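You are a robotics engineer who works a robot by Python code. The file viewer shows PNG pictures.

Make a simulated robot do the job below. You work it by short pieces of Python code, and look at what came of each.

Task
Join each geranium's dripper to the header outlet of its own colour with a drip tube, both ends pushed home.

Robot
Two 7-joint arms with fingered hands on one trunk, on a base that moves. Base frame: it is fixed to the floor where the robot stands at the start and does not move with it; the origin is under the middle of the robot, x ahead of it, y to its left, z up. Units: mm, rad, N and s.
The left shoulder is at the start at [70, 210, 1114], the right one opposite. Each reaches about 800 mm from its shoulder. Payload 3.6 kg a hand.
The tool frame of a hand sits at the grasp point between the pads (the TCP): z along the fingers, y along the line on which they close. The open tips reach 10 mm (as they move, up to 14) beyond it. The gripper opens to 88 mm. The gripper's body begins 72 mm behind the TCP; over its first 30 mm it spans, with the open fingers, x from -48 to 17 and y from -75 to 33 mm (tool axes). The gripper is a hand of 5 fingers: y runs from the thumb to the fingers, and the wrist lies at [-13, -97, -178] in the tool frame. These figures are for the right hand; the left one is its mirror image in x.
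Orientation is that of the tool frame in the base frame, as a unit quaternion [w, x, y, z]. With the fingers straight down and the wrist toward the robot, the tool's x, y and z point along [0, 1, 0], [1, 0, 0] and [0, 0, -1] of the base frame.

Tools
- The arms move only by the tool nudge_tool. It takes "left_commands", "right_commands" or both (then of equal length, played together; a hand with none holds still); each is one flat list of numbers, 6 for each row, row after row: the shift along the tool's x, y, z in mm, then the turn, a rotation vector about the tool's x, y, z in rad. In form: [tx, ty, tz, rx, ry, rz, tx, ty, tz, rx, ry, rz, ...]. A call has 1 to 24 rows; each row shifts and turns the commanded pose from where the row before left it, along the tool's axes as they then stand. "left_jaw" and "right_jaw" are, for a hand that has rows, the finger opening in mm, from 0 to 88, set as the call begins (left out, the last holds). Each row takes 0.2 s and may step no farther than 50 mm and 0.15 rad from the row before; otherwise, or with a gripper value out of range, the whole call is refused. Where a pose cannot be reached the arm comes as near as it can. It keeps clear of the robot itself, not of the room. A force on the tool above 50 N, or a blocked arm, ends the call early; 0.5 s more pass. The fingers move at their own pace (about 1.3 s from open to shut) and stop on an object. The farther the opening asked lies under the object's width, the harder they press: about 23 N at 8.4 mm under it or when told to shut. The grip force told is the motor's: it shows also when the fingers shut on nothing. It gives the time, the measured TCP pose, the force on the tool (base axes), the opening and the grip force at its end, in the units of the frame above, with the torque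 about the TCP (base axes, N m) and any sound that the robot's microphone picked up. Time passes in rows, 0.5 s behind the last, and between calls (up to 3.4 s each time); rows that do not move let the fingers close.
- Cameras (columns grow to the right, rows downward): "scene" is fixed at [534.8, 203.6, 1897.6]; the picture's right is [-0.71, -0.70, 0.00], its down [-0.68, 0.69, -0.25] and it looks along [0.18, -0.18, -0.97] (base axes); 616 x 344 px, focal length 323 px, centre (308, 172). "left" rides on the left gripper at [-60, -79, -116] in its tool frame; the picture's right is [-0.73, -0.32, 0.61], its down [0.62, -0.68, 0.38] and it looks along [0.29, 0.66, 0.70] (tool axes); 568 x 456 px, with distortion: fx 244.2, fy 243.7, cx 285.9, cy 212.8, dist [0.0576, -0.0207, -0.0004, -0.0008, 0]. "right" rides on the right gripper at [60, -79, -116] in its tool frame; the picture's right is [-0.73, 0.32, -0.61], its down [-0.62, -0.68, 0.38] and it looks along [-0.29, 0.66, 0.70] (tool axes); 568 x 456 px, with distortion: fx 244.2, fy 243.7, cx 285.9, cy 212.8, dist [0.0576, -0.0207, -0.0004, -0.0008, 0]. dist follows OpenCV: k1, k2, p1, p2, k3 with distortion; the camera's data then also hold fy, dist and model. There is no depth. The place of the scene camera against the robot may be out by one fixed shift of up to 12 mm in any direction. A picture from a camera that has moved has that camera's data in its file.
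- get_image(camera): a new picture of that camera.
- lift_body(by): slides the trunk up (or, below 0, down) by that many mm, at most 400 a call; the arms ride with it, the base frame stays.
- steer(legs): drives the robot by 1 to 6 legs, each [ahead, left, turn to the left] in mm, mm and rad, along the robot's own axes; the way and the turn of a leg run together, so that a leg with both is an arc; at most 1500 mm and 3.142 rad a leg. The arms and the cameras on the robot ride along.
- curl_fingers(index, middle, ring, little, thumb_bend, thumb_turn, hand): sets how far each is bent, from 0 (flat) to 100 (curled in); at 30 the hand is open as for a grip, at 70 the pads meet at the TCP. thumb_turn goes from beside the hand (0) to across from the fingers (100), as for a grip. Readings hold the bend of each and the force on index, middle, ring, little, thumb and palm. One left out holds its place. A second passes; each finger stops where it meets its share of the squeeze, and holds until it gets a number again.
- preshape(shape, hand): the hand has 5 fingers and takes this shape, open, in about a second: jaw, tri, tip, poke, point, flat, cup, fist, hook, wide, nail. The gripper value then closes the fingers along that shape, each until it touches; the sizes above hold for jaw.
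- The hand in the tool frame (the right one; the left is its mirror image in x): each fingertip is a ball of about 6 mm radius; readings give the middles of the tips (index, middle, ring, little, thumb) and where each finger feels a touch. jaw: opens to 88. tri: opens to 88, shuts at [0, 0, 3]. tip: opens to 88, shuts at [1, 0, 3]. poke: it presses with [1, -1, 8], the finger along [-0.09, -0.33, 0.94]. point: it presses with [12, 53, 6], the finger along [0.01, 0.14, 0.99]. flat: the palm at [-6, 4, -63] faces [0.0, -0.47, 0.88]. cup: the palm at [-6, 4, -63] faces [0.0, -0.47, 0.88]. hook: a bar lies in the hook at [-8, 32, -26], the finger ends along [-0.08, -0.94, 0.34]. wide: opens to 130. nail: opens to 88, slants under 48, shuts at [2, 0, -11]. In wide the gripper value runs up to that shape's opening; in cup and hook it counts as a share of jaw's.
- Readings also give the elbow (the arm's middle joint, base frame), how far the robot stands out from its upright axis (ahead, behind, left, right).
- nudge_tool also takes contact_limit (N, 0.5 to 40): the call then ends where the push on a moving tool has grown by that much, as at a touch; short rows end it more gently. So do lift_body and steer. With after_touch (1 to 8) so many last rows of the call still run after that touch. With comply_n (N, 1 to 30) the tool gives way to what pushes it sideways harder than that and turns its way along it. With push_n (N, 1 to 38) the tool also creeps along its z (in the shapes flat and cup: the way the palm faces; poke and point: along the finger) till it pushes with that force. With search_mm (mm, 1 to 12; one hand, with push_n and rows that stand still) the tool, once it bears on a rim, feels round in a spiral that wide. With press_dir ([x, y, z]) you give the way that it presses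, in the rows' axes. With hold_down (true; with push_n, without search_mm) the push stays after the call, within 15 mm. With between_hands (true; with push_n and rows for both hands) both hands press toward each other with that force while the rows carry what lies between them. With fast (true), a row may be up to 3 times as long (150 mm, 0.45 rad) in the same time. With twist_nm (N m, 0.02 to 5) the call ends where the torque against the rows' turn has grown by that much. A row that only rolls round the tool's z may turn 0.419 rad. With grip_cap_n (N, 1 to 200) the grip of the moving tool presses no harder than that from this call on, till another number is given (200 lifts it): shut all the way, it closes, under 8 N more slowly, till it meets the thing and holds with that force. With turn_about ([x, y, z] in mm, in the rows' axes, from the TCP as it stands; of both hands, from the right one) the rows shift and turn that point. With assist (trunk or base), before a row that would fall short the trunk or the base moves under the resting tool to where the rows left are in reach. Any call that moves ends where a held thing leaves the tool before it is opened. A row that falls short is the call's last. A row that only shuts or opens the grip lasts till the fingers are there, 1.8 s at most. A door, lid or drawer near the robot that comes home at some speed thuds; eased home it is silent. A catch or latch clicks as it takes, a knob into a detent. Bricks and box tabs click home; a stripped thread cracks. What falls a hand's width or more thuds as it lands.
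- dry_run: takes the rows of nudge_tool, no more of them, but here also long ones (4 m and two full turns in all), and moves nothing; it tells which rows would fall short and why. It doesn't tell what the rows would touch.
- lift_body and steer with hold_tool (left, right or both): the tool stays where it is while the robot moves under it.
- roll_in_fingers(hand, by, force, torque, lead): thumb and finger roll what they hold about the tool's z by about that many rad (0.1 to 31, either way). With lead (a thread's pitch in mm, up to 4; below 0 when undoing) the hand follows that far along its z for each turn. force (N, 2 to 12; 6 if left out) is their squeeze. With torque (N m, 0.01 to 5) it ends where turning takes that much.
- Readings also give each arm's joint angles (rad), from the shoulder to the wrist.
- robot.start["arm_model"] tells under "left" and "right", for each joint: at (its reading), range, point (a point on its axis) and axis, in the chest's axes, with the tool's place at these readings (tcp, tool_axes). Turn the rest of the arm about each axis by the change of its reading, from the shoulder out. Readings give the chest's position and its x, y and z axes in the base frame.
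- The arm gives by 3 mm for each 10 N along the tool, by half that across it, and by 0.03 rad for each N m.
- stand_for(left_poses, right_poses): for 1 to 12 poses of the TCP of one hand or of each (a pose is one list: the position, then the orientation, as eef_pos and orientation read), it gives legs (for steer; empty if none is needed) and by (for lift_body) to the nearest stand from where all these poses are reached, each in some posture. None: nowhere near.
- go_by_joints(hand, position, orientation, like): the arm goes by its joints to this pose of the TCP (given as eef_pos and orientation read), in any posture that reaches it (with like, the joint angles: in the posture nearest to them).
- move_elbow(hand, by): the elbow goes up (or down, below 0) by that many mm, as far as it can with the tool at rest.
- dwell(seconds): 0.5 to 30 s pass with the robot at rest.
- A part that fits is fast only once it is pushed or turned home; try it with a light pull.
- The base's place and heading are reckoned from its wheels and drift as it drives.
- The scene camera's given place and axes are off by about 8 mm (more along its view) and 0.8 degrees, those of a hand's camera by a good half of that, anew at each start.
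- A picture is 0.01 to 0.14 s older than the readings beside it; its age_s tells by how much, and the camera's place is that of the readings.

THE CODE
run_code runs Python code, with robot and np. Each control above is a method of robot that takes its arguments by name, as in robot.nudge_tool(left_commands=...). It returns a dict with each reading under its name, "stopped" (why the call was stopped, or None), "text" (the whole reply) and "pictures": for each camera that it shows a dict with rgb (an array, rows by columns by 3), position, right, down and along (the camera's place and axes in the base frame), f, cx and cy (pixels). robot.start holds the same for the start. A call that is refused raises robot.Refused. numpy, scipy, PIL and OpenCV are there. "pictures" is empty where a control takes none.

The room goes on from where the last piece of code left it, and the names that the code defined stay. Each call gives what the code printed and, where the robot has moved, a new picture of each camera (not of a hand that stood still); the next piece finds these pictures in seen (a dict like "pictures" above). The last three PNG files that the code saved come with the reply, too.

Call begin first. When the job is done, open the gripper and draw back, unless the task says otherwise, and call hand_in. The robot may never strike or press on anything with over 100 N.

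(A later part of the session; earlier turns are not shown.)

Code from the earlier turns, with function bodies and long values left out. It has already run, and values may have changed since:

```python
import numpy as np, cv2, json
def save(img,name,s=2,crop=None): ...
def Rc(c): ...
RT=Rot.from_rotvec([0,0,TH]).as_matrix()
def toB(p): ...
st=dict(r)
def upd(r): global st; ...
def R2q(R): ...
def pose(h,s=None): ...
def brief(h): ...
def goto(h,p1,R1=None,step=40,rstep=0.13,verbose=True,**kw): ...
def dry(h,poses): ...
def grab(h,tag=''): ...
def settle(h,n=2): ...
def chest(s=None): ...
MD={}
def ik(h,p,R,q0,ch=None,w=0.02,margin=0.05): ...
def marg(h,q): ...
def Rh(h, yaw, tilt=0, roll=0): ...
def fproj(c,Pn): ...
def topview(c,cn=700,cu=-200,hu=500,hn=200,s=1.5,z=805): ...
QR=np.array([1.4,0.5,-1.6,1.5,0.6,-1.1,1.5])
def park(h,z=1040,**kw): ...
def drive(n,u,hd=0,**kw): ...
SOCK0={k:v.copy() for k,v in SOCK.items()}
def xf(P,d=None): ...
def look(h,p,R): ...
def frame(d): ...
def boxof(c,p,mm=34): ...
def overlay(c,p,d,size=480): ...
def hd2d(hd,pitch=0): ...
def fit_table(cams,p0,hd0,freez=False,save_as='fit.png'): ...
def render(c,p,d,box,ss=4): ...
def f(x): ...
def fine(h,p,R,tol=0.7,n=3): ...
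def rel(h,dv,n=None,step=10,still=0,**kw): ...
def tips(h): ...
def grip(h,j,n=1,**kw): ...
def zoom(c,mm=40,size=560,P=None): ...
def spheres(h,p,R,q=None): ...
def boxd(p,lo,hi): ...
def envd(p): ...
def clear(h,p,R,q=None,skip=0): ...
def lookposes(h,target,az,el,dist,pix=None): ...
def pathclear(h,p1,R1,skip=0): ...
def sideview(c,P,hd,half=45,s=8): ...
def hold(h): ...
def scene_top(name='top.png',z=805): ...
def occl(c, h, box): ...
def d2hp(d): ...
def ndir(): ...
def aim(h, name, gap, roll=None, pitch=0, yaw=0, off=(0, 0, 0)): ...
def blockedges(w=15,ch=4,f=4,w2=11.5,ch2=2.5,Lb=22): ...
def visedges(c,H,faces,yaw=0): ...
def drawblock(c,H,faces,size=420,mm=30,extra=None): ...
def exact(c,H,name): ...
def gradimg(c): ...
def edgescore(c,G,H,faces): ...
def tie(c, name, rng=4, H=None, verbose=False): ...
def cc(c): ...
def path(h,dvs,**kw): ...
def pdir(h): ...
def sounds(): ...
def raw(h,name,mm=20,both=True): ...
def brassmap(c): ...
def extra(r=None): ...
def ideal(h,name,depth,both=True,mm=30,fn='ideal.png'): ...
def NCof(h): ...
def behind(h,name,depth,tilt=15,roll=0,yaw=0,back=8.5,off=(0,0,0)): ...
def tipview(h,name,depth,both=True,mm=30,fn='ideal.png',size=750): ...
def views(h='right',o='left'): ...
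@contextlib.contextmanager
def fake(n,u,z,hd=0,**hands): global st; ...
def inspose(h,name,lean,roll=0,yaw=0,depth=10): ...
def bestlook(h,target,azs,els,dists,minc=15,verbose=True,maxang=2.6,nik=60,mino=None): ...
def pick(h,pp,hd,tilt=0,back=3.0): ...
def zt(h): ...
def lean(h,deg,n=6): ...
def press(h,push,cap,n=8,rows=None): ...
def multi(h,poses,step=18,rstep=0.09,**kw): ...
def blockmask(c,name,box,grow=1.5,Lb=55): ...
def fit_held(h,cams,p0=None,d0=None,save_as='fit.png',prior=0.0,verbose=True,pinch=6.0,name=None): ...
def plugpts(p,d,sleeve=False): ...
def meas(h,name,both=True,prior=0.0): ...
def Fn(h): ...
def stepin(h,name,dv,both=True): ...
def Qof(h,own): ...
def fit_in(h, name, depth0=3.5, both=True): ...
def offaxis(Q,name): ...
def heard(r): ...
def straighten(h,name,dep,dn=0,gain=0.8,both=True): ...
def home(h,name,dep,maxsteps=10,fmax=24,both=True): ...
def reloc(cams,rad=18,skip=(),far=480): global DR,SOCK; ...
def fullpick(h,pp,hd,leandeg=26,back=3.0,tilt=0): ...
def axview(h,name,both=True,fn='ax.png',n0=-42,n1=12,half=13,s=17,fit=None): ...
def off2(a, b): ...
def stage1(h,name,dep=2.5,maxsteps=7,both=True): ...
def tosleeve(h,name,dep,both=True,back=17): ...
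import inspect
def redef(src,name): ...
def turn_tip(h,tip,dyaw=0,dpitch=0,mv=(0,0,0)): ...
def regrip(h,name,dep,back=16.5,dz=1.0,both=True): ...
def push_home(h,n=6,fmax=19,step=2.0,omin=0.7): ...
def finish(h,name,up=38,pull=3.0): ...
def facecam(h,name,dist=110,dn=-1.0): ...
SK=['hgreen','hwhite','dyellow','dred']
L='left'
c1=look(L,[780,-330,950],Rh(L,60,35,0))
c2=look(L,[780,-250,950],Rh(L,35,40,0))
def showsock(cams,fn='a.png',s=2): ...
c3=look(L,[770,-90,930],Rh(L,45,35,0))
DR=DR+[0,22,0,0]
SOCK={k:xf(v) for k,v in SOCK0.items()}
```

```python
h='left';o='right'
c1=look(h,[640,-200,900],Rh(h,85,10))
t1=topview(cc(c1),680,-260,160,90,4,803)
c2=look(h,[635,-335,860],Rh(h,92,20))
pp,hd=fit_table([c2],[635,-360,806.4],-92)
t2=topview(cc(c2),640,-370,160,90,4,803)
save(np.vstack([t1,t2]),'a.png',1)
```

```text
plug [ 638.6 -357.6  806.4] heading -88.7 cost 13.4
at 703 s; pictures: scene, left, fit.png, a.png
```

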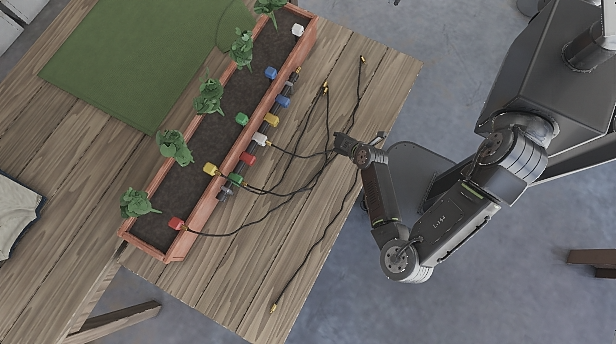

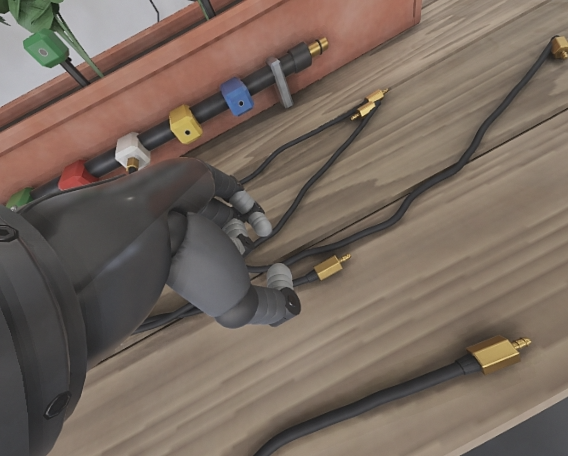

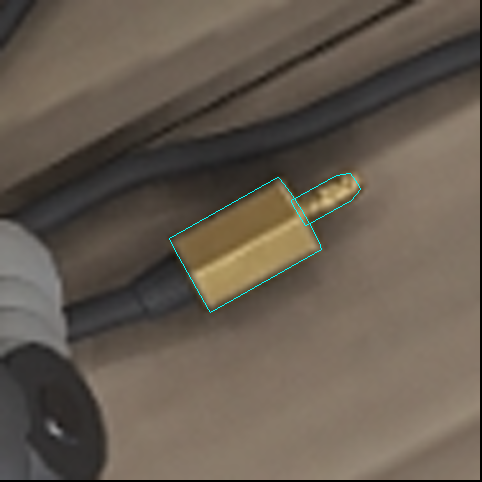

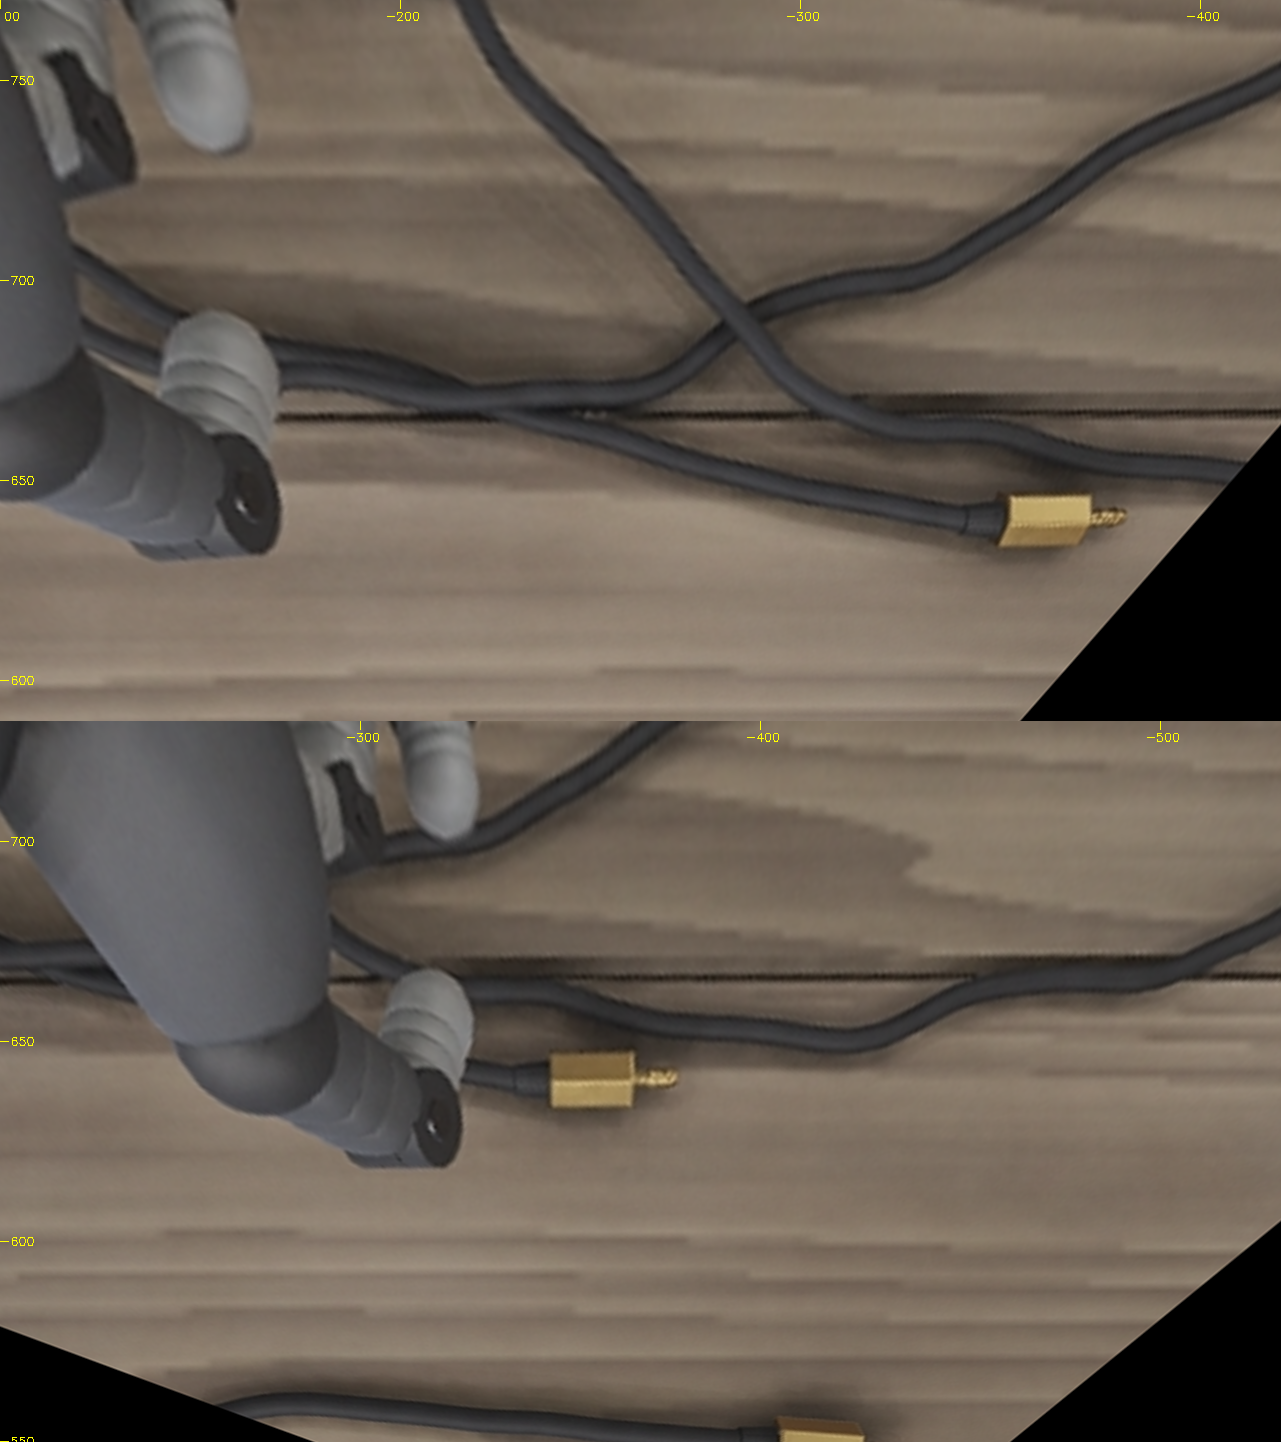

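```python
def touchdown(h,push=2.5,n=6):
    dn=[float(v) for v in pose(h)[1].T@[0,0,-1]]
    upd(robot.nudge_tool(**{h+'_commands':[0]*6*n},push_n=push,press_dir=dn));brief(h);print('   tips',tips(h).round(1).tolist())
grip(h,0,n=3,grip_cap_n=5)
Rg=Rh(h,90,0)
goto(h,[625,-425,830],Rg);fine(h,[625,-425,803],Rg)
touchdown(h)
```

```text
left t=705 pos [ 636.3 -333.1  861.2] F [-0.4 -0.2  0.1] open 0.0 grip 5.0 stop None
   tips [-3.8, 2.7, -11.0] [-1.9, -6.6, -12.6] ff [0.1, 0.0, 0.0, 0.0, 0.0, 0.0]
left t=706 pos [ 632.5 -356.7  853.2] F [-0.1  0.2 -0.3] open 0.0 grip 4.6 stop None
   err [ 7.5 68.3 23.2] rot 0.266
left t=709 pos [ 632.9 -356.3  847.9] F [ 1.1 -0.  -0.4] open 0.0 grip 4.8 stop None
   tips [[635.5, -357.2, 859.5], [632.0, -336.8, 893.0], [630.1, -321.5, 895.2], [628.5, -311.2, 895.9], [626.3, -354.7, 860.6]]
at 709 s; pictures: scene, left
```

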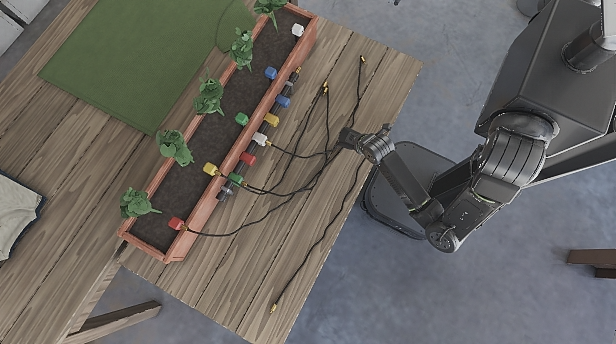

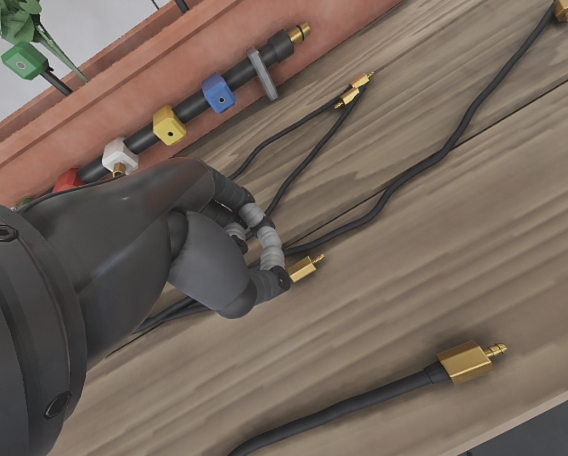

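```python
print(np.round(st['left_joint angles'],2));print(MD['left']['rng'].round(2).tolist());print(MD['right']['rng'].round(2).tolist())
print({k:v for k,v in st.items() if 'reach' in k})
print(QR)
q,e,er,_=ik(h,np.array([625,-425,803.]),Rg,QR);print(q.round(2).tolist(),e,er,marg(h,q))
print(dry(h,[([625,-425,803],Rg)]))
```

```text
[-0.2  0.4 -0.3  2.1 -2.9  1.1 -2.6]
[[-1.15, 2.97], [-0.4, 2.57], [-2.57, 2.57], [0.03, 2.51], [-2.86, 2.86], [-1.41, 1.41], [-3.0, 3.0]]
[[-1.15, 2.97], [-0.4, 2.57], [-2.57, 2.57], [0.03, 2.51], [-2.86, 2.86], [-1.41, 1.41], [-3.0, 3.0]]
{'right hand out of reach, approached as far as the arm can': 'row 2 (row 2: joint 1, 2 at its end (1 is at the shoulder); short by 12.0 mm and 0.0 rad)', 'left hand out of reach, approached as far as the arm can': 'row 1 (row 1: joint 5 at its end (1 is at the shoulder); short by 28.0 mm and 0.087 rad)'}
[ 1.4  0.5 -1.6  1.5  0.6 -1.1  1.5]
[0.27, 0.57, -1.12, 1.96, -0.11, -1.29, 1.22] 0.1141475608003915 5.669799867806087e-05 0.11897312795479142
left hand would fall short: row 1 (row 1: joint 5 at its end (1 is at the shoulder); short by 82.0 mm and 0.279 rad; another posture of the arm reaches the last pose; with assist the robot looks for a place from which the rows are in reach)
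left fingertips at the last pose, as now bent (base frame): [[724.0, -233.0, 814.0], [716.0, -224.0, 851.0], [710.0, -211.0, 857.0], [706.0, -202.0, 861.0], [715.0, -233.0, 815.0]]
at 709 s; pictures: scene
```

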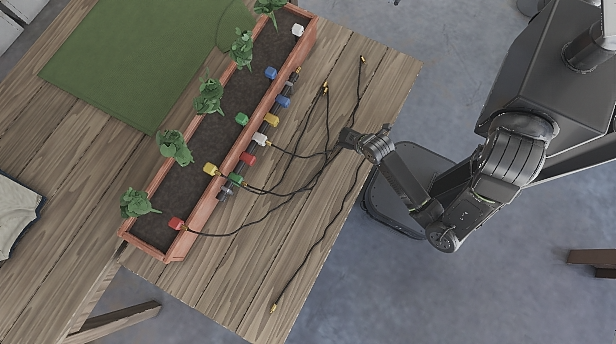

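```python
pk=np.array([700,-250,1060.]);Rk=Rh(h,85,20,-10)
goto(h,pk,Rk)
q,e,er,_=ik(h,pk,Rk,QR);print(q.round(2).tolist(),e,er,np.round(st['left_joint angles'],2))
r=upd(robot.go_by_joints(hand=h,position=[float(v) for v in toB(pk)],orientation=[float(v) for v in R2q(RT@Rk)],like=[float(v) for v in q]));brief(h)
print(np.round(st['left_joint angles'],2),r['stopped'],heard(r))
```

```text
left t=711 pos [ 700.4 -248.  1060.9] F [-0.5  0.2 -0.2] open 0.0 grip 4.6 stop None
   err [0.4 2.  0.9] rot 0.003
[0.69, 1.47, -0.91, 2.32, 0.74, -0.76, 1.3] 0.02059518458785535 9.221261103166032e-05 [ 0.   0.9  0.   2.3 -2.3  1.2 -2.4]
left t=714 pos [ 699.4 -249.7 1059.3] F [-0.3  0.1 -0.2] open 0.0 grip 4.5 stop None
[ 0.6  1.5 -0.8  2.3  0.7 -0.8  1.3] None []
at 714 s; pictures: scene, left
```

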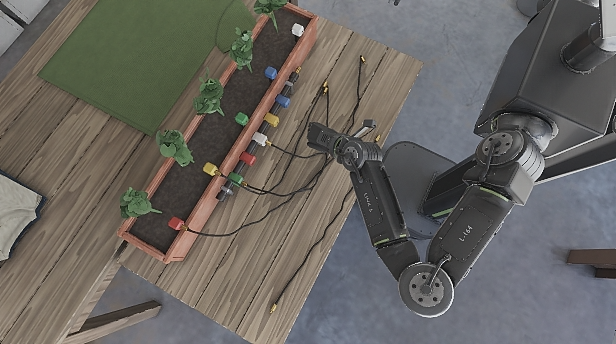

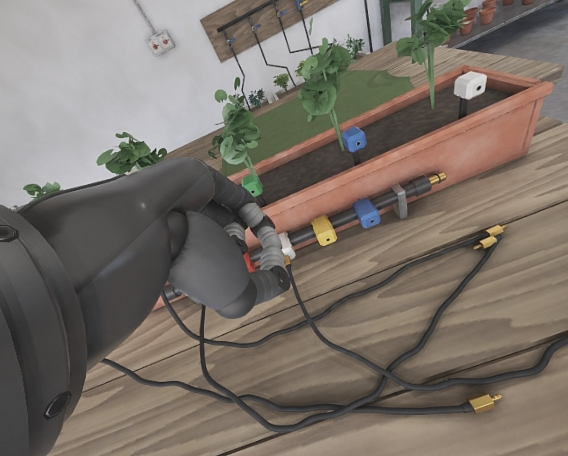

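```python
Rg=Rh(h,90,0)
goto(h,[628,-415,860],Rg);goto(h,[628,-415,820],Rg);fine(h,[628,-415,803],Rg)
print(np.round(st['left_joint angles'],2))
touchdown(h)
```

```text
left t=716 pos [ 625.9 -413.5  861.9] F [-0.7  0.2 -0.4] open 0.0 grip 4.8 stop None
   err [-2.1  1.5  1.9] rot 0.008
left t=717 pos [ 629.  -414.8  818.8] F [ 0.7 -0.   0. ] open 0.0 grip 4.7 stop None
   err [ 1.   0.2 -1.2] rot 0.006
[ 0.8  0.7 -1.8  2.   0.1 -1.3  1.7]
left t=721 pos [ 629.  -416.   798.3] F [-0.5  0.2 -0.2] open 0.0 grip 5.4 stop None
   tips [[631.6, -419.8, 809.3], [627.4, -409.0, 846.9], [625.1, -394.8, 853.0], [623.2, -385.1, 856.5], [622.3, -417.9, 810.9]]
at 721 s; pictures: scene, left
```

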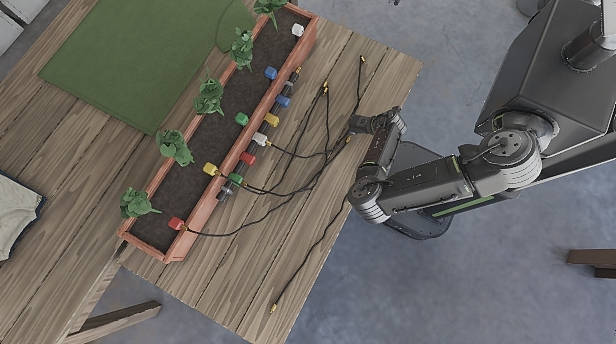

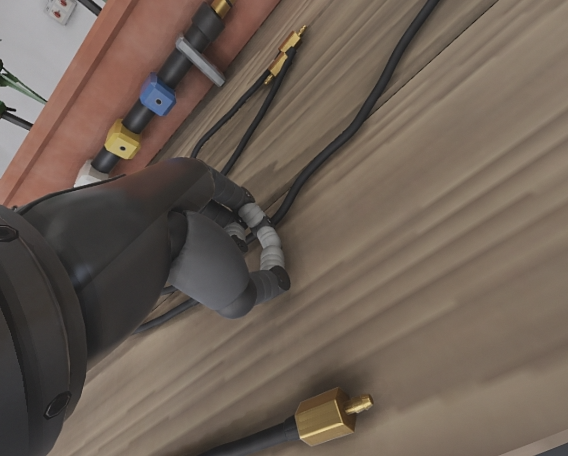

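```python
touchdown(h,2.5,7);print(Fn(h));hold(h)
```

```text
left t=722 pos [ 627.9 -416.3  796. ] F [0.4 0.1 1.4] open 0.0 grip 5.2 stop None
   tips [[630.6, -420.1, 807.0], [626.3, -409.4, 844.6], [624.0, -395.2, 850.8], [622.1, -385.5, 854.2], [621.3, -418.3, 808.6]]
[0.3 0.2 1.6]
   tips [-3.8, 2.7, -11.0] [-1.9, -6.6, -12.6] ff [0.0, 0.0, 0.0, 0.0, 0.1, 0.1] []
at 722 s; pictures: scene
```

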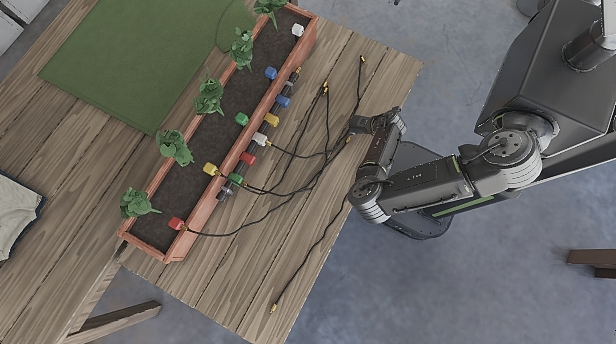

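```python
r=path(h,[[0,0,0.7]]+[[7,2,0]]*9,contact_limit=6);print(r['stopped'])
rel(h,[-8,0,0],n=1);rel(h,[0,0,30],n=2)
grip(h,24,n=1,grip_cap_n=200)
c2=look(h,[635,-320,865],Rh(h,92,20))
pp,hd=fit_table([c2],[638,-358,806.4],-89)
save(topview(cc(c2),680,-420,180,130,4,803),'a.png',1)
```

```text
left t=726 pos [ 692.7 -397.3  796.8] F [-0.5 -0.2  1.5] open 0.0 grip 4.4 stop None
None
left t=726 pos [ 684.1 -396.6  795.3] F [-0.3 -0.  -0.3] open 0.0 grip 5.1 stop None
left t=727 pos [ 684.  -397.4  825.6] F [ 0.7 -1.1  0.5] open 0.0 grip 5.3 stop None
left t=728 pos [ 683.9 -397.5  825.8] F [-0.2  0.1 -0.2] open 22.8 grip 0.2 stop None
   tips [-2.2, 18.1, -9.9] [-1.8, -18.1, -11.1] ff [0.0, 0.0, 0.0, 0.0, 0.0, 0.1]
plug [ 638.2 -358.3  806.4] heading -88.5 cost 9.8
at 730 s; pictures: scene, left, fit.png, a.png
```

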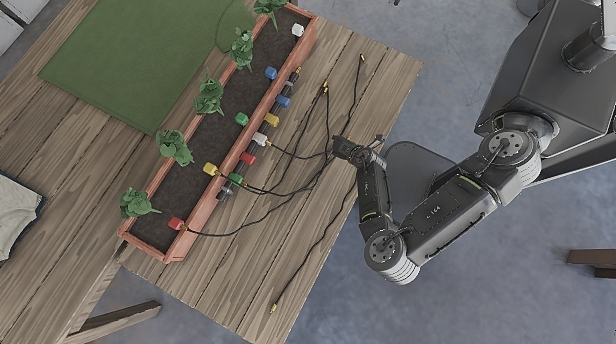

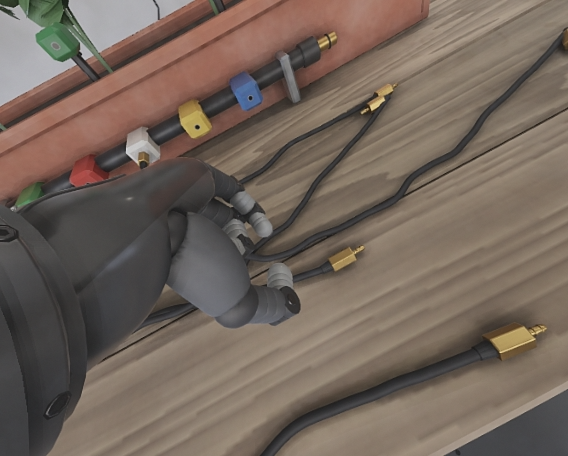

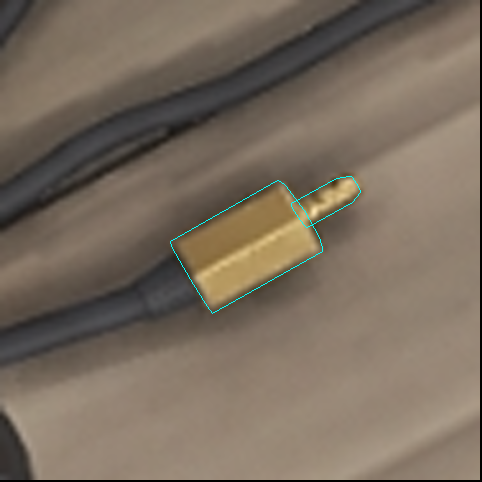

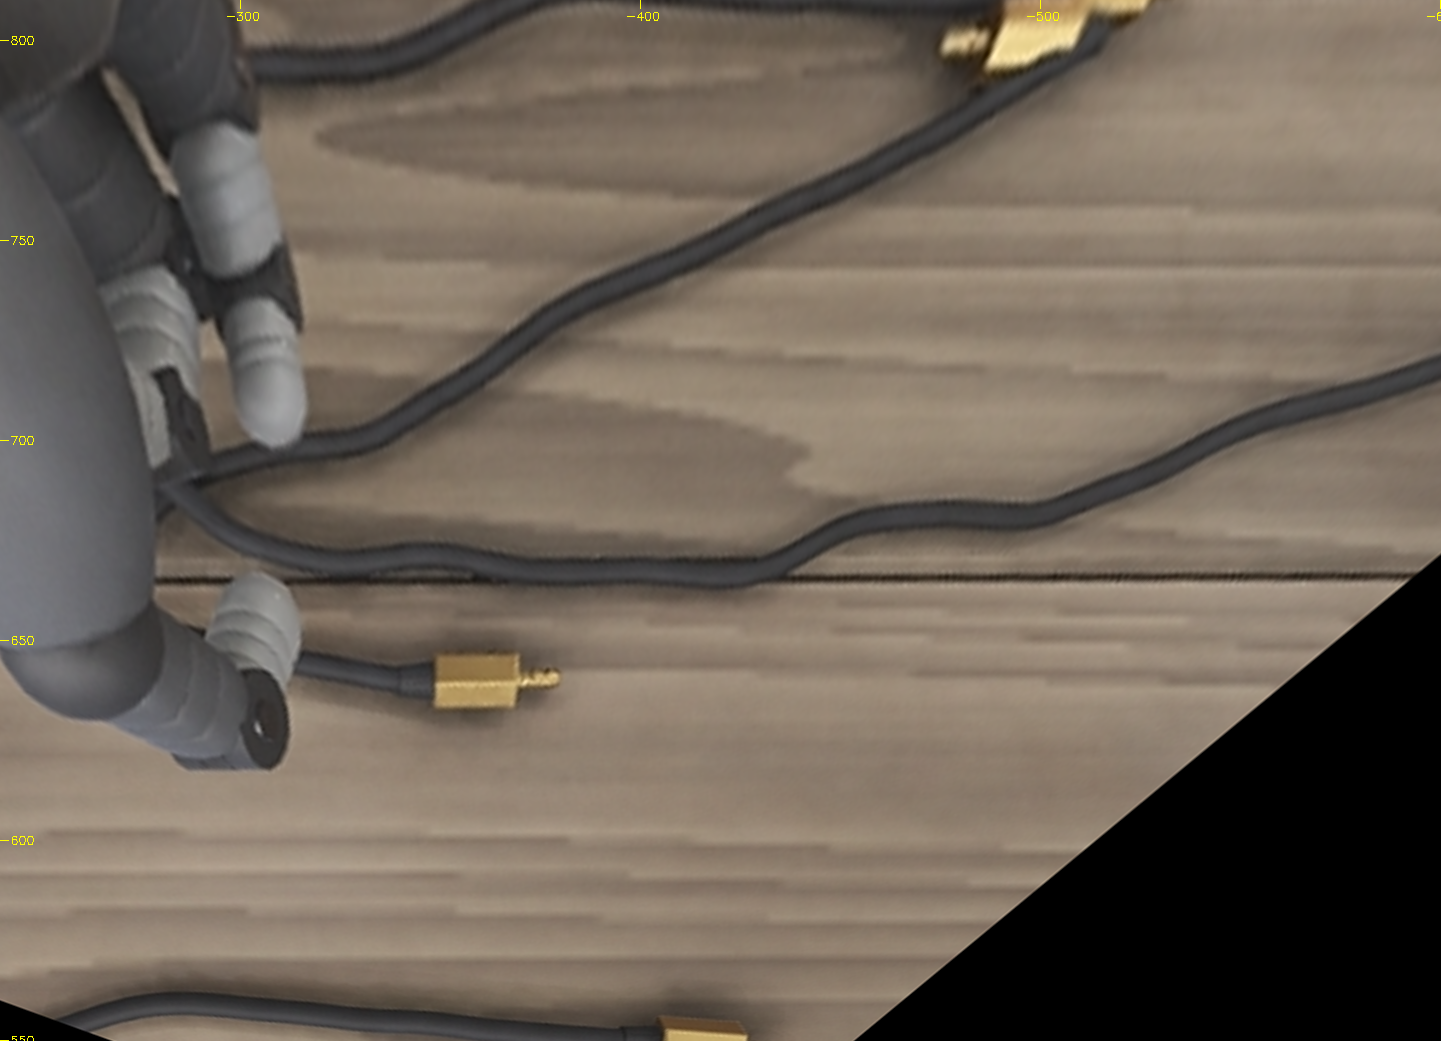

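```python
def sweep(h,p,dv,yaw=90,op=24):
    Rg=Rh(h,yaw,0);grip(h,op,n=1,grip_cap_n=200)
    goto(h,[p[0],p[1],830],Rg,verbose=False);goto(h,[p[0],p[1],802],Rg,verbose=False,step=12)
    touchdown(h,2,8)
    dv=np.array(list(dv)+[0],float);n=int(np.linalg.norm(dv)/7)+1
    dn=[float(v) for v in pose(h)[1].T@[0,0,-1]]
    r=path(h,[dv/n]*n,push_n=1.5,press_dir=dn);print(r['stopped'])
    rel(h,-dv/np.linalg.norm(dv)*8+[0,0,2],n=1);rel(h,[0,0,30],n=2)
sweep(h,[668,-395],[45,8])
c2=look(h,[635,-320,865],Rh(h,92,20))
pp,hd=fit_table([c2],[638,-358,806.4],-89)
save(topview(cc(c2),700,-420,180,130,3,803),'a.png',1)
```

```text
left t=730 pos [ 634.8 -320.1  864.4] F [ 0.9 -0.7  1.1] open 22.7 grip 0.0 stop None
   tips [-2.2, 18.1, -9.9] [-2.5, -18.6, -11.5] ff [0.0, 0.0, 0.1, 0.0, 0.0, 0.0]
left t=734 pos [ 667.9 -396.8  797.8] F [-0.5  0.4  0. ] open 22.7 grip 0.1 stop None
   tips [[686.0, -399.0, 807.8], [664.8, -389.5, 837.2], [662.0, -374.9, 844.6], [660.6, -365.9, 849.8], [649.3, -399.2, 809.2]]
left t=736 pos [ 712.8 -387.6  795.4] F [-0.2 -0.   0.3] open 23.0 grip 0.0 stop None
None
left t=737 pos [ 704.1 -388.4  797.7] F [ 0.6 -0.4 -0.2] open 23.1 grip 0.1 stop None
left t=738 pos [ 703.6 -389.7  827.9] F [ 0.1  0.3 -0.4] open 23.1 grip 0.1 stop None
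plug [ 637.1 -358.9  806.4] heading -88.3 cost 10.6
at 739 s; pictures: scene, fit.png, a.png
```

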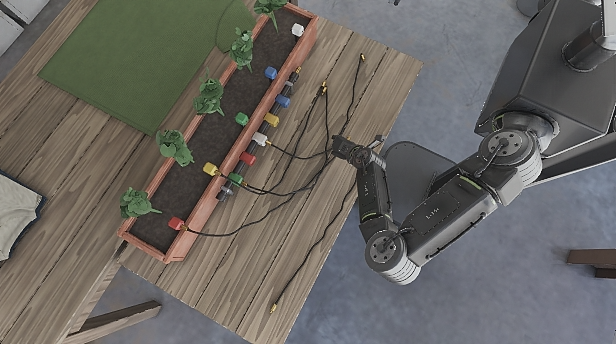

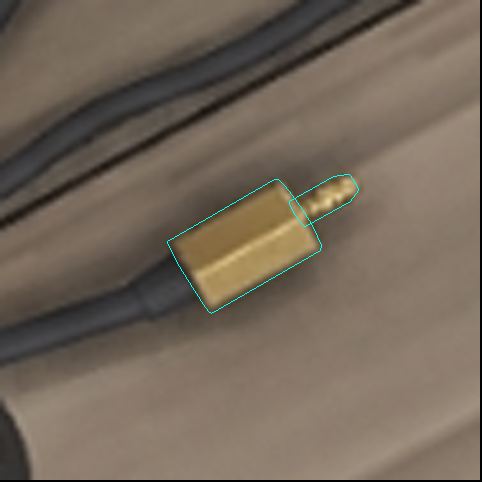

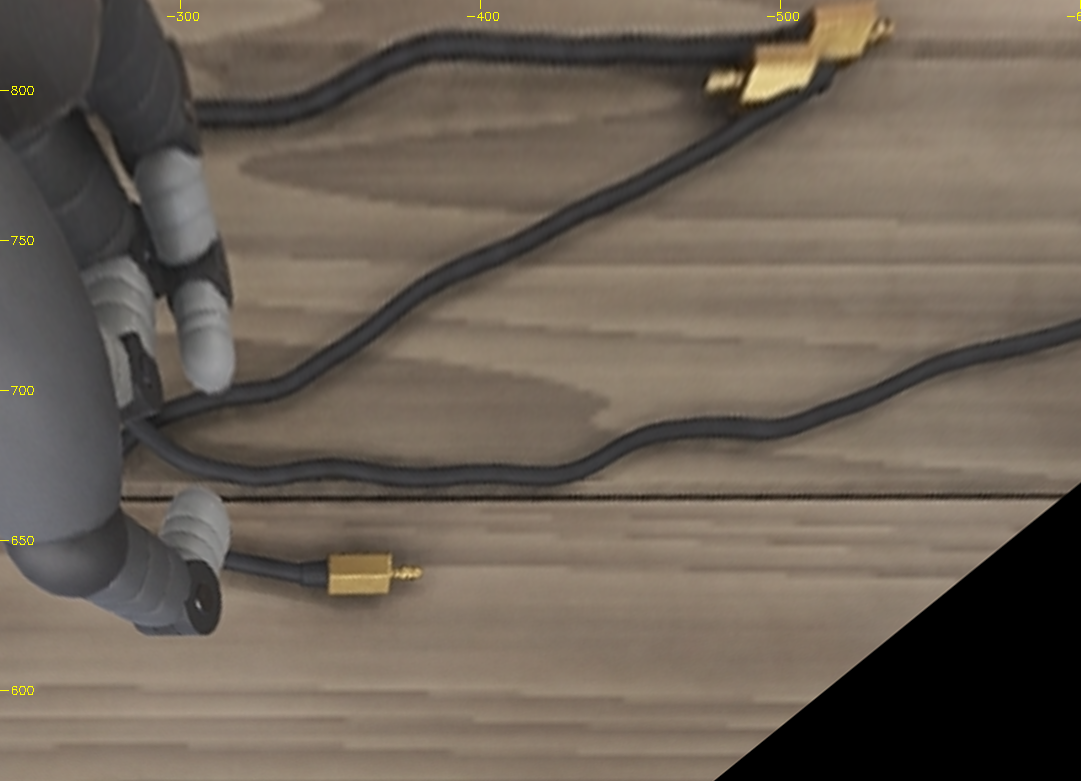

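```python
for tl in [0,8,15,22,30]:
    row=[]
    for rl in [0,10,20]:
        p_,R_=inspose(h,'hred',tl,rl,3);q,e,er,_=ik(h,p_,R_,QR)
        row.append((rl,[round(envd(a)-r) for a,r in spheres(h,p_,R_)][3:7],round(marg(h,q),2) if e<1.5 else None))
    print(tl,row)
grip(h,24,grip_cap_n=200)
ims=pick(h,pp,hd,0,3.0)
save(np.hstack(ims),'a.png',1)
```

```text
0 [(0, [7, 2, -35, -15], 0.2), (10, [16, 8, -35, -15], 0.19), (20, [27, 20, -16, 1], None)]
8 [(0, [19, 21, -35, 4], 0.25), (10, [25, 25, -35, 3], 0.32), (20, [35, 34, -12, 13], 0.37)]
15 [(0, [28, 38, -27, 19], 0.25), (10, [34, 41, -28, 19], 0.34), (20, [39, 47, -8, 26], 0.42)]
22 [(0, [37, 56, -12, 35], 0.23), (10, [40, 57, -12, 34], 0.34), (20, [42, 61, 1, 39], 0.44)]
30 [(0, [40, 75, 6, 53], 0.27), (10, [43, 74, 6, 52], 0.3), (20, [44, 77, 15, 55], 0.4)]
left t=740 pos [ 636.4 -320.5  864.3] F [-0.1 -0.1  1.3] open 23.1 grip 0.0 stop None
   tips [-2.2, 18.1, -9.9] [-2.4, -19.8, -12.0] ff [0.0, 0.0, 0.0, 0.1, 0.1, 0.0]
left t=745 pos [ 636.5 -354.2  796.3] F [0.  0.  1.6] open 23.4 grip 0.0 stop None
[[ 654.7 -355.8  806.2]
 [ 616.8 -357.2  808.3]] [ 637.1 -358.9  806.4]
   tips [-2.2, 18.1, -9.9] [-2.4, -19.8, -12.0] ff [1.4, 0.1, 0.0, 0.1, 0.0, 0.0] ['left_touch: [[-5.2, 15.4, -3.7], -, -, -, -]']
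left t=748 pos [ 636.6 -353.2  794.9] F [0.7 0.2 4.1] open 9.1 grip 5.0 stop None
   tips [-3.2, 8.0, -10.7] [-2.3, -13.1, -12.2] ff [7.3, 0.1, 0.0, 0.1, 3.8, 0.1] ['left_touch: [[-4.0, 7.5, -7.8], -, -, -, [-2.8, -8.5, -12.4]]']
at 748 s; pictures: scene, left, a.png
```

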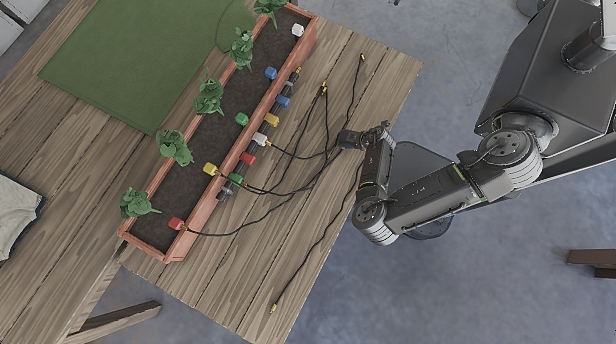

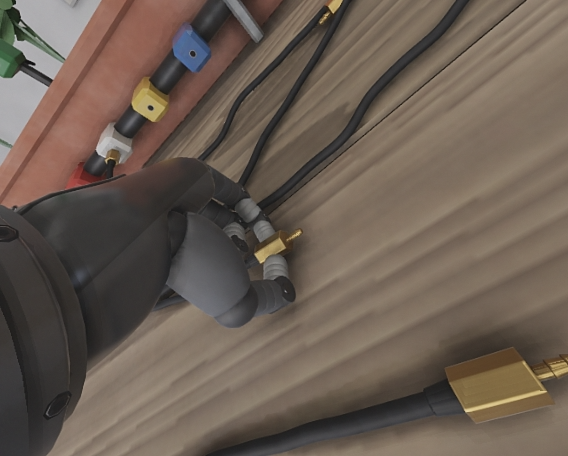

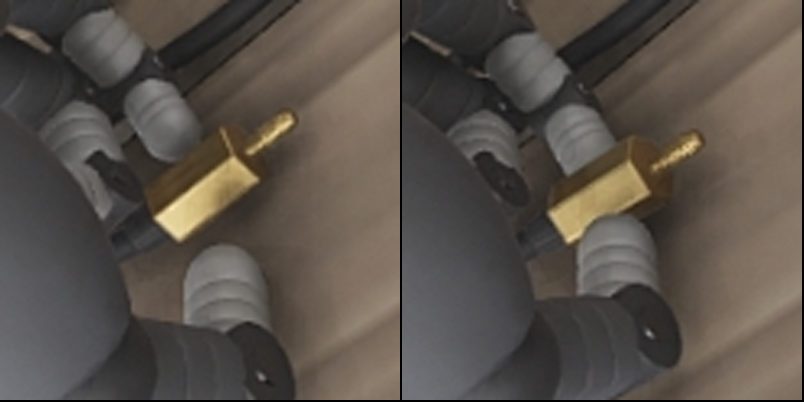

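```python
press(h,6,5,6);press(h,5,12,5);press(h,2,5,4)
ims=[zt(h)]
rel(h,[0,0,2],n=1,still=1);hold(h);ims.append(zt(h))
print(st[h+'_opening'])
if 5<st[h+'_opening']<9.2:
    grip(h,0,n=2,grip_cap_n=4);lean(h,27,8);settle(h,3);hold(h);ims.append(zt(h))
    p,d=fit_held(h,[grab(h)],p0=pp,d0=hd2d(hd))
save(np.hstack(ims),'a.png',1)
```

```text
left t=750 pos [ 636.7 -353.1  794.6] F [0.5 0.  5.6] open 9.4 grip 4.1 stop None
   tips [-3.2, 8.0, -10.7] [-2.3, -13.1, -12.2] ff [9.1, 0.0, 0.0, 0.1, 5.0, 0.1] ['left_touch: [[-3.1, 8.4, -8.0], -, -, -, [-1.9, -9.1, -12.2]]']
left t=751 pos [ 636.8 -353.4  794.7] F [1.7 1.6 4.6] open 8.7 grip 12.2 stop None
   tips [-3.2, 8.0, -10.7] [-3.2, -11.6, -13.3] ff [14.4, 0.0, 0.0, 0.0, 9.4, 0.1] ['left_touch: [[-3.0, 6.6, -8.3], -, -, -, [-2.4, -7.0, -12.9]]']
left t=752 pos [ 637.1 -353.5  795. ] F [-0.3 -0.6  2.5] open 8.0 grip 4.8 stop None
   tips [-3.2, 8.0, -10.7] [-2.9, -12.7, -12.3] ff [6.7, 0.0, 0.1, 0.1, 5.1, 0.0] ['left_touch: [[-4.3, 6.9, -8.8], -, -, -, [-3.0, -8.0, -11.0]]']
left t=753 pos [ 638.1 -356.1  795.9] F [-0.5  0.5  0.9] open 8.0 grip 4.9 stop None
   tips [-3.2, 8.0, -10.7] [-2.9, -12.7, -12.3] ff [4.2, 0.1, 0.0, 0.0, 4.2, 0.0] ['left_touch: [[-1.9, 4.4, -10.4], -, -, -, [-2.9, -8.1, -12.5]]']
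8.0
left t=754 pos [ 638.3 -356.3  796. ] F [ 0.7  0.9 -0.2] open 8.1 grip 4.2 stop None
   tips [-3.2, 8.0, -10.7] [-1.9, -13.5, -12.1] ff [3.4, 0.1, 0.0, 0.1, 3.5, 0.1]
left t=756 pos [ 637.1 -358.2  795.9] F [-0.6 -0.5  0.7] open 4.9 grip 3.8 stop None
   tips [-2.5, 5.2, -11.6] [-2.1, -9.5, -11.9] ff [2.7, 0.1, 0.0, 0.0, 3.4, 0.0] ['left_touch: [[-2.8, 4.0, -11.0], -, -, -, [-2.3, -7.6, -10.3]]']
held t=757 [ 633.8 -358.5  808.1] heading -93.3 pitch 4.1 | lean 23.2 side -4.9 pinch at -1.5 off [ 0.3 -0.  -0.3] cost 24
at 757 s; pictures: scene, left, fit.png, a.png
```

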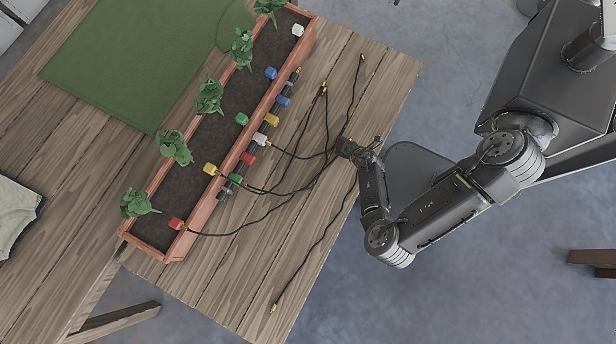

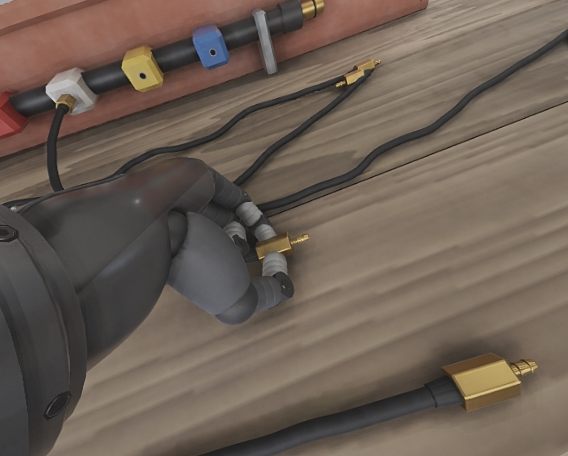

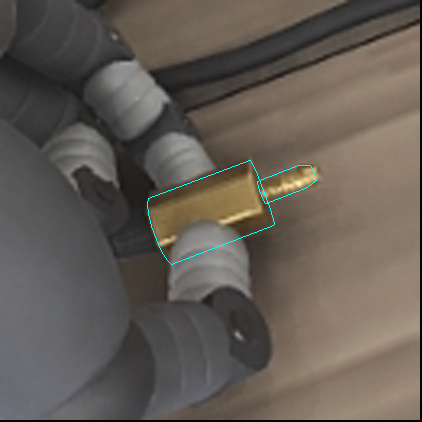

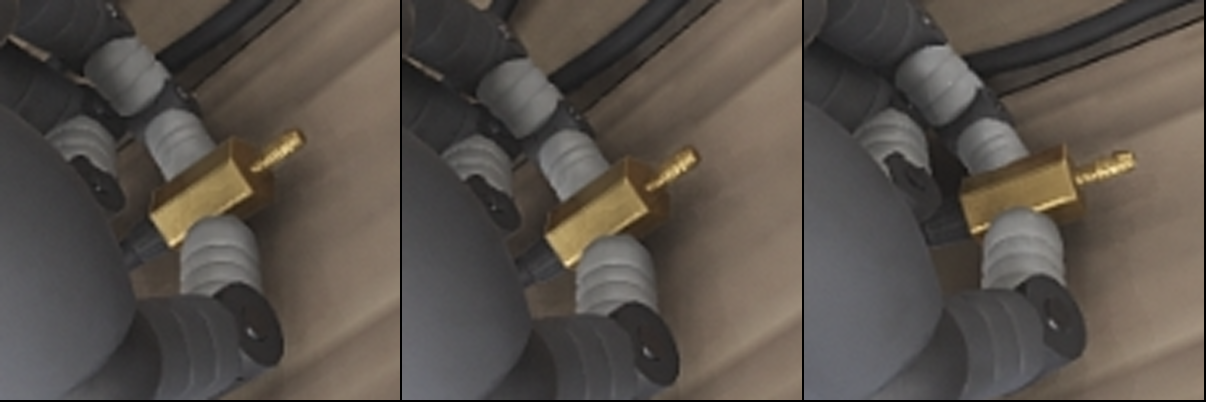

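```python
ims=[zt(h)]
grip(h,0,n=3,grip_cap_n=10);hold(h);ims.append(zt(h))
if st[h+'_opening']>3:
    grip(h,0,n=4,grip_cap_n=200);hold(h);ims.append(zt(h))
    rel(h,[0,0,8],n=2,still=1);hold(h);ims.append(zt(h))
save(np.hstack(ims),'a.png',1)
```

```text
left t=757 pos [ 637.  -358.3  796. ] F [0.  0.  0.9] open 2.0 grip 10.6 stop None
   tips [-2.6, 4.0, -11.3] [-1.7, -8.1, -12.3] ff [8.9, 0.1, 0.0, 0.0, 10.9, 0.0]
   tips [-2.6, 4.0, -11.3] [-1.7, -8.1, -12.3] ff [8.9, 0.1, 0.0, 0.0, 10.9, 0.0] ['left_touch: [[-2.9, 4.6, -10.3], -, -, -, [-2.4, -6.3, -11.2]]']
at 757 s; pictures: scene, a.png
```

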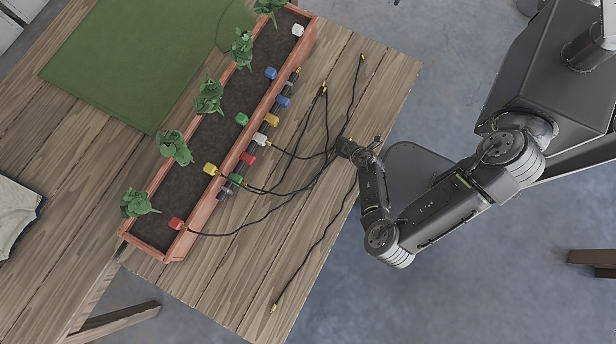

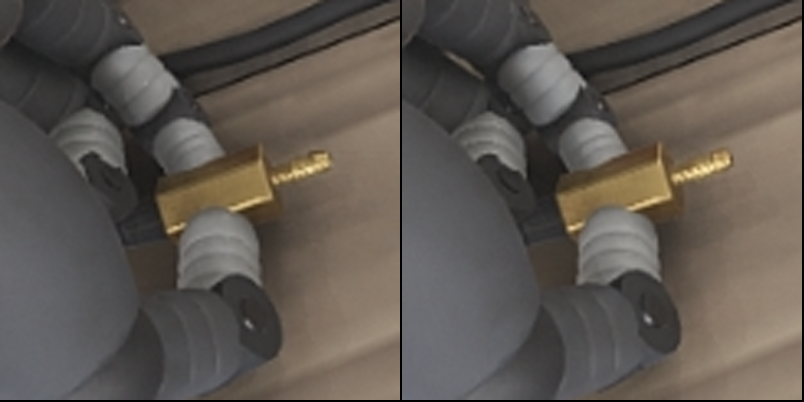

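```python
ims=[zt(h)]
grip(h,0,n=4,grip_cap_n=200);hold(h);ims.append(zt(h))
rel(h,[0,0,8],n=2,still=3);hold(h);ims.append(zt(h))
settle(h,8);hold(h);ims.append(zt(h))
p,d=fit_held(h,[grab(h)])
save(np.hstack(ims),'a.png',1)
```

```text
left t=758 pos [ 636.8 -358.4  796.2] F [-0.9 -0.5  1.5] open 0.3 grip 23.0 stop None
   tips [-2.6, 4.0, -11.3] [-0.7, -7.4, -12.4] ff [21.1, 0.0, 0.0, 0.0, 23.3, 0.0]
   tips [-2.6, 4.0, -11.3] [-0.7, -7.4, -12.4] ff [21.1, 0.0, 0.0, 0.0, 23.3, 0.0] ['left_touch: [[-2.8, 4.1, -10.6], -, -, -, [-2.0, -7.2, -11.2]]']
left t=759 pos [ 636.6 -357.5  803.9] F [-0.4  0.7 -1.6] open 0.3 grip 23.4 stop None
   tips [-2.6, 4.0, -11.3] [0.4, -8.3, -12.3] ff [21.5, 0.0, 0.1, 0.0, 21.5, 0.0] ['left_touch: [[-2.8, 3.5, -10.2], -, -, -, [-0.4, -7.1, -12.2]]']
   tips [-2.6, 4.0, -11.3] [0.4, -8.3, -12.3] ff [21.7, 0.0, 0.1, 0.1, 22.3, 0.1] ['left_touch: [[-3.6, 4.2, -11.2], -, -, -, [-0.2, -7.6, -12.0]]']
held t=761 [ 634.5 -356.9  814.7] heading -100.7 pitch 5.1 | lean 22.1 side -12.3 pinch at -0.5 off [-0.1 -0.  -0.4] cost 19
at 761 s; pictures: scene, left, fit.png, a.png
```

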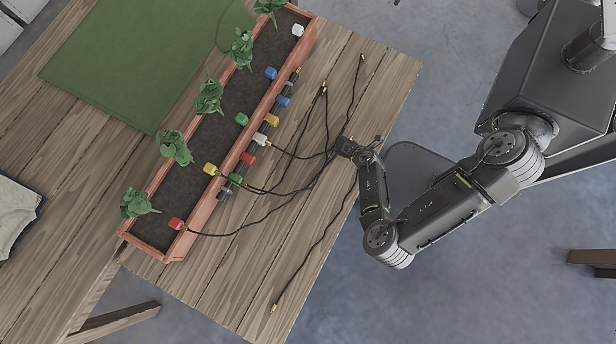

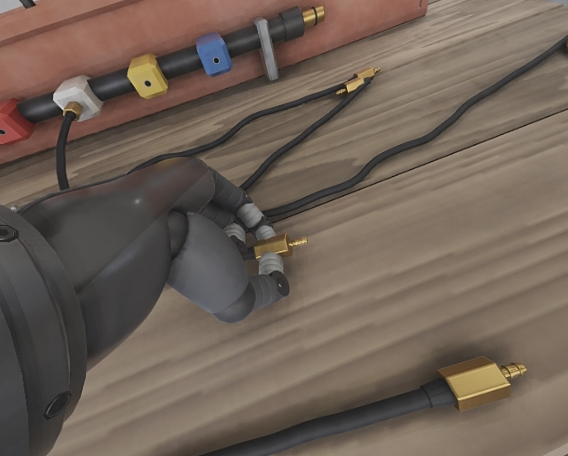

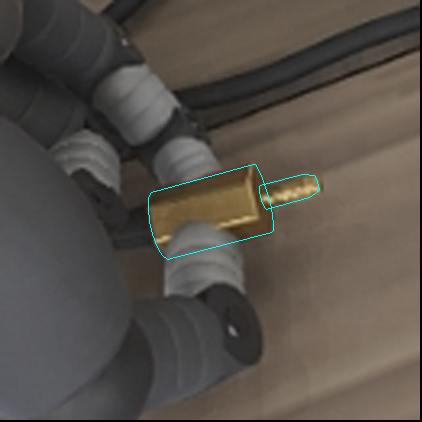

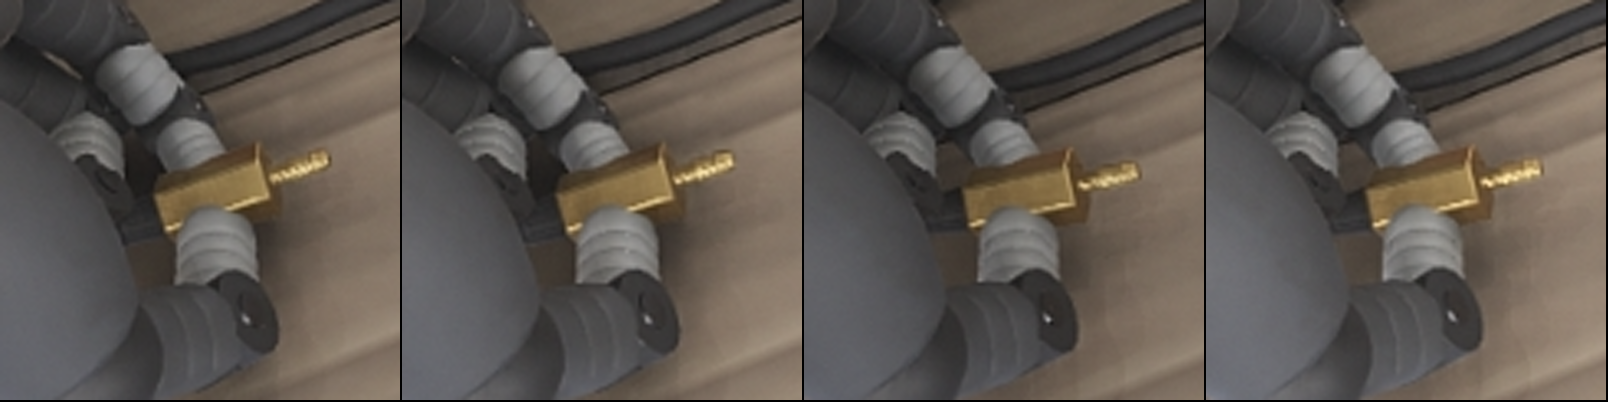

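```python
def envd(p):
    p=p-DR[:3]
    d=[boxd(p,[517,-800,740],[1130,350,801]),boxd(p,[877,-520,800],[930,30,866]),boxd(p,[922,-695,800],[1100,266,925]),boxd(p,[985,-650,900],[1130,220,1130]),boxd(p,[1100,-800,0],[1900,700,801])]
    d+=[boxd(p,[897 if k in SK else 926,SOCK0[k][1]-14,900],[975,SOCK0[k][1]+14,984]) for k in SOCK0 if k[0]=='d']
    return min(d)
for nm in ['hred','hyellow','hblue']:
  print(nm)
  for tl in [0,5,10,15,20]:
    row=[]
    for rl in [10,20,25,30]:
        p_,R_=inspose(h,nm,tl,rl,3);q,e,er,_=ik(h,p_,R_,QR)
        row.append((rl,round(envd(spheres(h,p_,R_)[5][0])-23),round(marg(h,q),2) if e<1.5 else None))
    print(tl,row)
# put the plug down
rel(h,[0,0,-7],n=2,still=1)
grip(h,0,n=2,grip_cap_n=4);lean(h,-25,7)
grip(h,24,n=2,grip_cap_n=200);rel(h,[0,0,25],n=2)
c2=look(h,[635,-325,865],Rh(h,92,20))
pp,hd=fit_table([c2],[636,-358,806.4],-95)
```

```text
hred
0 [(10, -19, 0.19), (20, -2, None), (25, 11, None), (30, 23, None)]
5 [(10, -9, 0.29), (20, 4, 0.33), (25, 16, 0.32), (30, 28, None)]
10 [(10, 2, 0.32), (20, 13, 0.38), (25, 23, 0.4), (30, 34, 0.4)]
15 [(10, 13, 0.34), (20, 22, 0.42), (25, 31, 0.44), (30, 42, 0.46)]
20 [(10, 24, 0.34), (20, 32, 0.43), (25, 40, 0.47), (30, 50, 0.5)]
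hyellow
0 [(10, -5, 0.14), (20, 18, 0.21), (25, 30, 0.23), (30, 37, 0.25)]
5 [(10, 1, 0.19), (20, 23, 0.26), (25, 35, 0.29), (30, 47, 0.32)]
10 [(10, 9, 0.21), (20, 29, 0.29), (25, 40, 0.33), (30, 53, 0.36)]
15 [(10, 18, 0.22), (20, 36, 0.3), (25, 47, 0.34), (30, 58, 0.38)]
20 [(10, 29, 0.2), (20, 44, 0.29), (25, 55, 0.33), (30, 65, 0.37)]
hblue
0 [(10, 11, None), (20, -12, 0.15), (25, -18, 0.19), (30, -16, 0.22)]
5 [(10, 12, 0.13), (20, -7, 0.22), (25, -8, 0.26), (30, -7, 0.29)]
10 [(10, 16, 0.16), (20, 3, 0.25), (25, 2, 0.29), (30, 3, 0.33)]
15 [(10, 23, 0.18), (20, 13, 0.26), (25, 13, 0.3), (30, 13, 0.34)]
20 [(10, 32, 0.17), (20, 24, 0.25), (25, 24, 0.29), (30, 24, 0.33)]
left t=762 pos [ 636.3 -359.8  796.3] F [-0.1 -0.6  0.5] open 0.4 grip 23.0 stop None
left t=763 pos [ 636.4 -359.7  796.3] F [-0.6  0.1  0.2] open 1.2 grip 4.7 stop None
   tips [-3.5, 4.9, -10.4] [-3.0, -9.5, -12.3] ff [6.2, 0.1, 0.2, 0.0, 6.4, 0.0]
left t=765 pos [ 637.8 -353.8  797.9] F [-0.6 -0.1 -0.3] open 1.0 grip 4.0 stop None
left t=767 pos [ 637.6 -353.9  797.9] F [-0.3 -0.3  0. ] open 23.8 grip 0.1 stop None
   tips [-2.3, 18.0, -10.4] [-1.0, -18.6, -11.5] ff [0.0, 0.0, 0.0, 0.0, 0.0, 0.1]
left t=768 pos [ 637.7 -353.5  820.7] F [-0.8  1.2  0.3] open 23.8 grip 0.1 stop None
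plug [ 632.4 -357.   806.4] heading -98.5 cost 12.7
at 769 s; pictures: scene, left, fit.png
```

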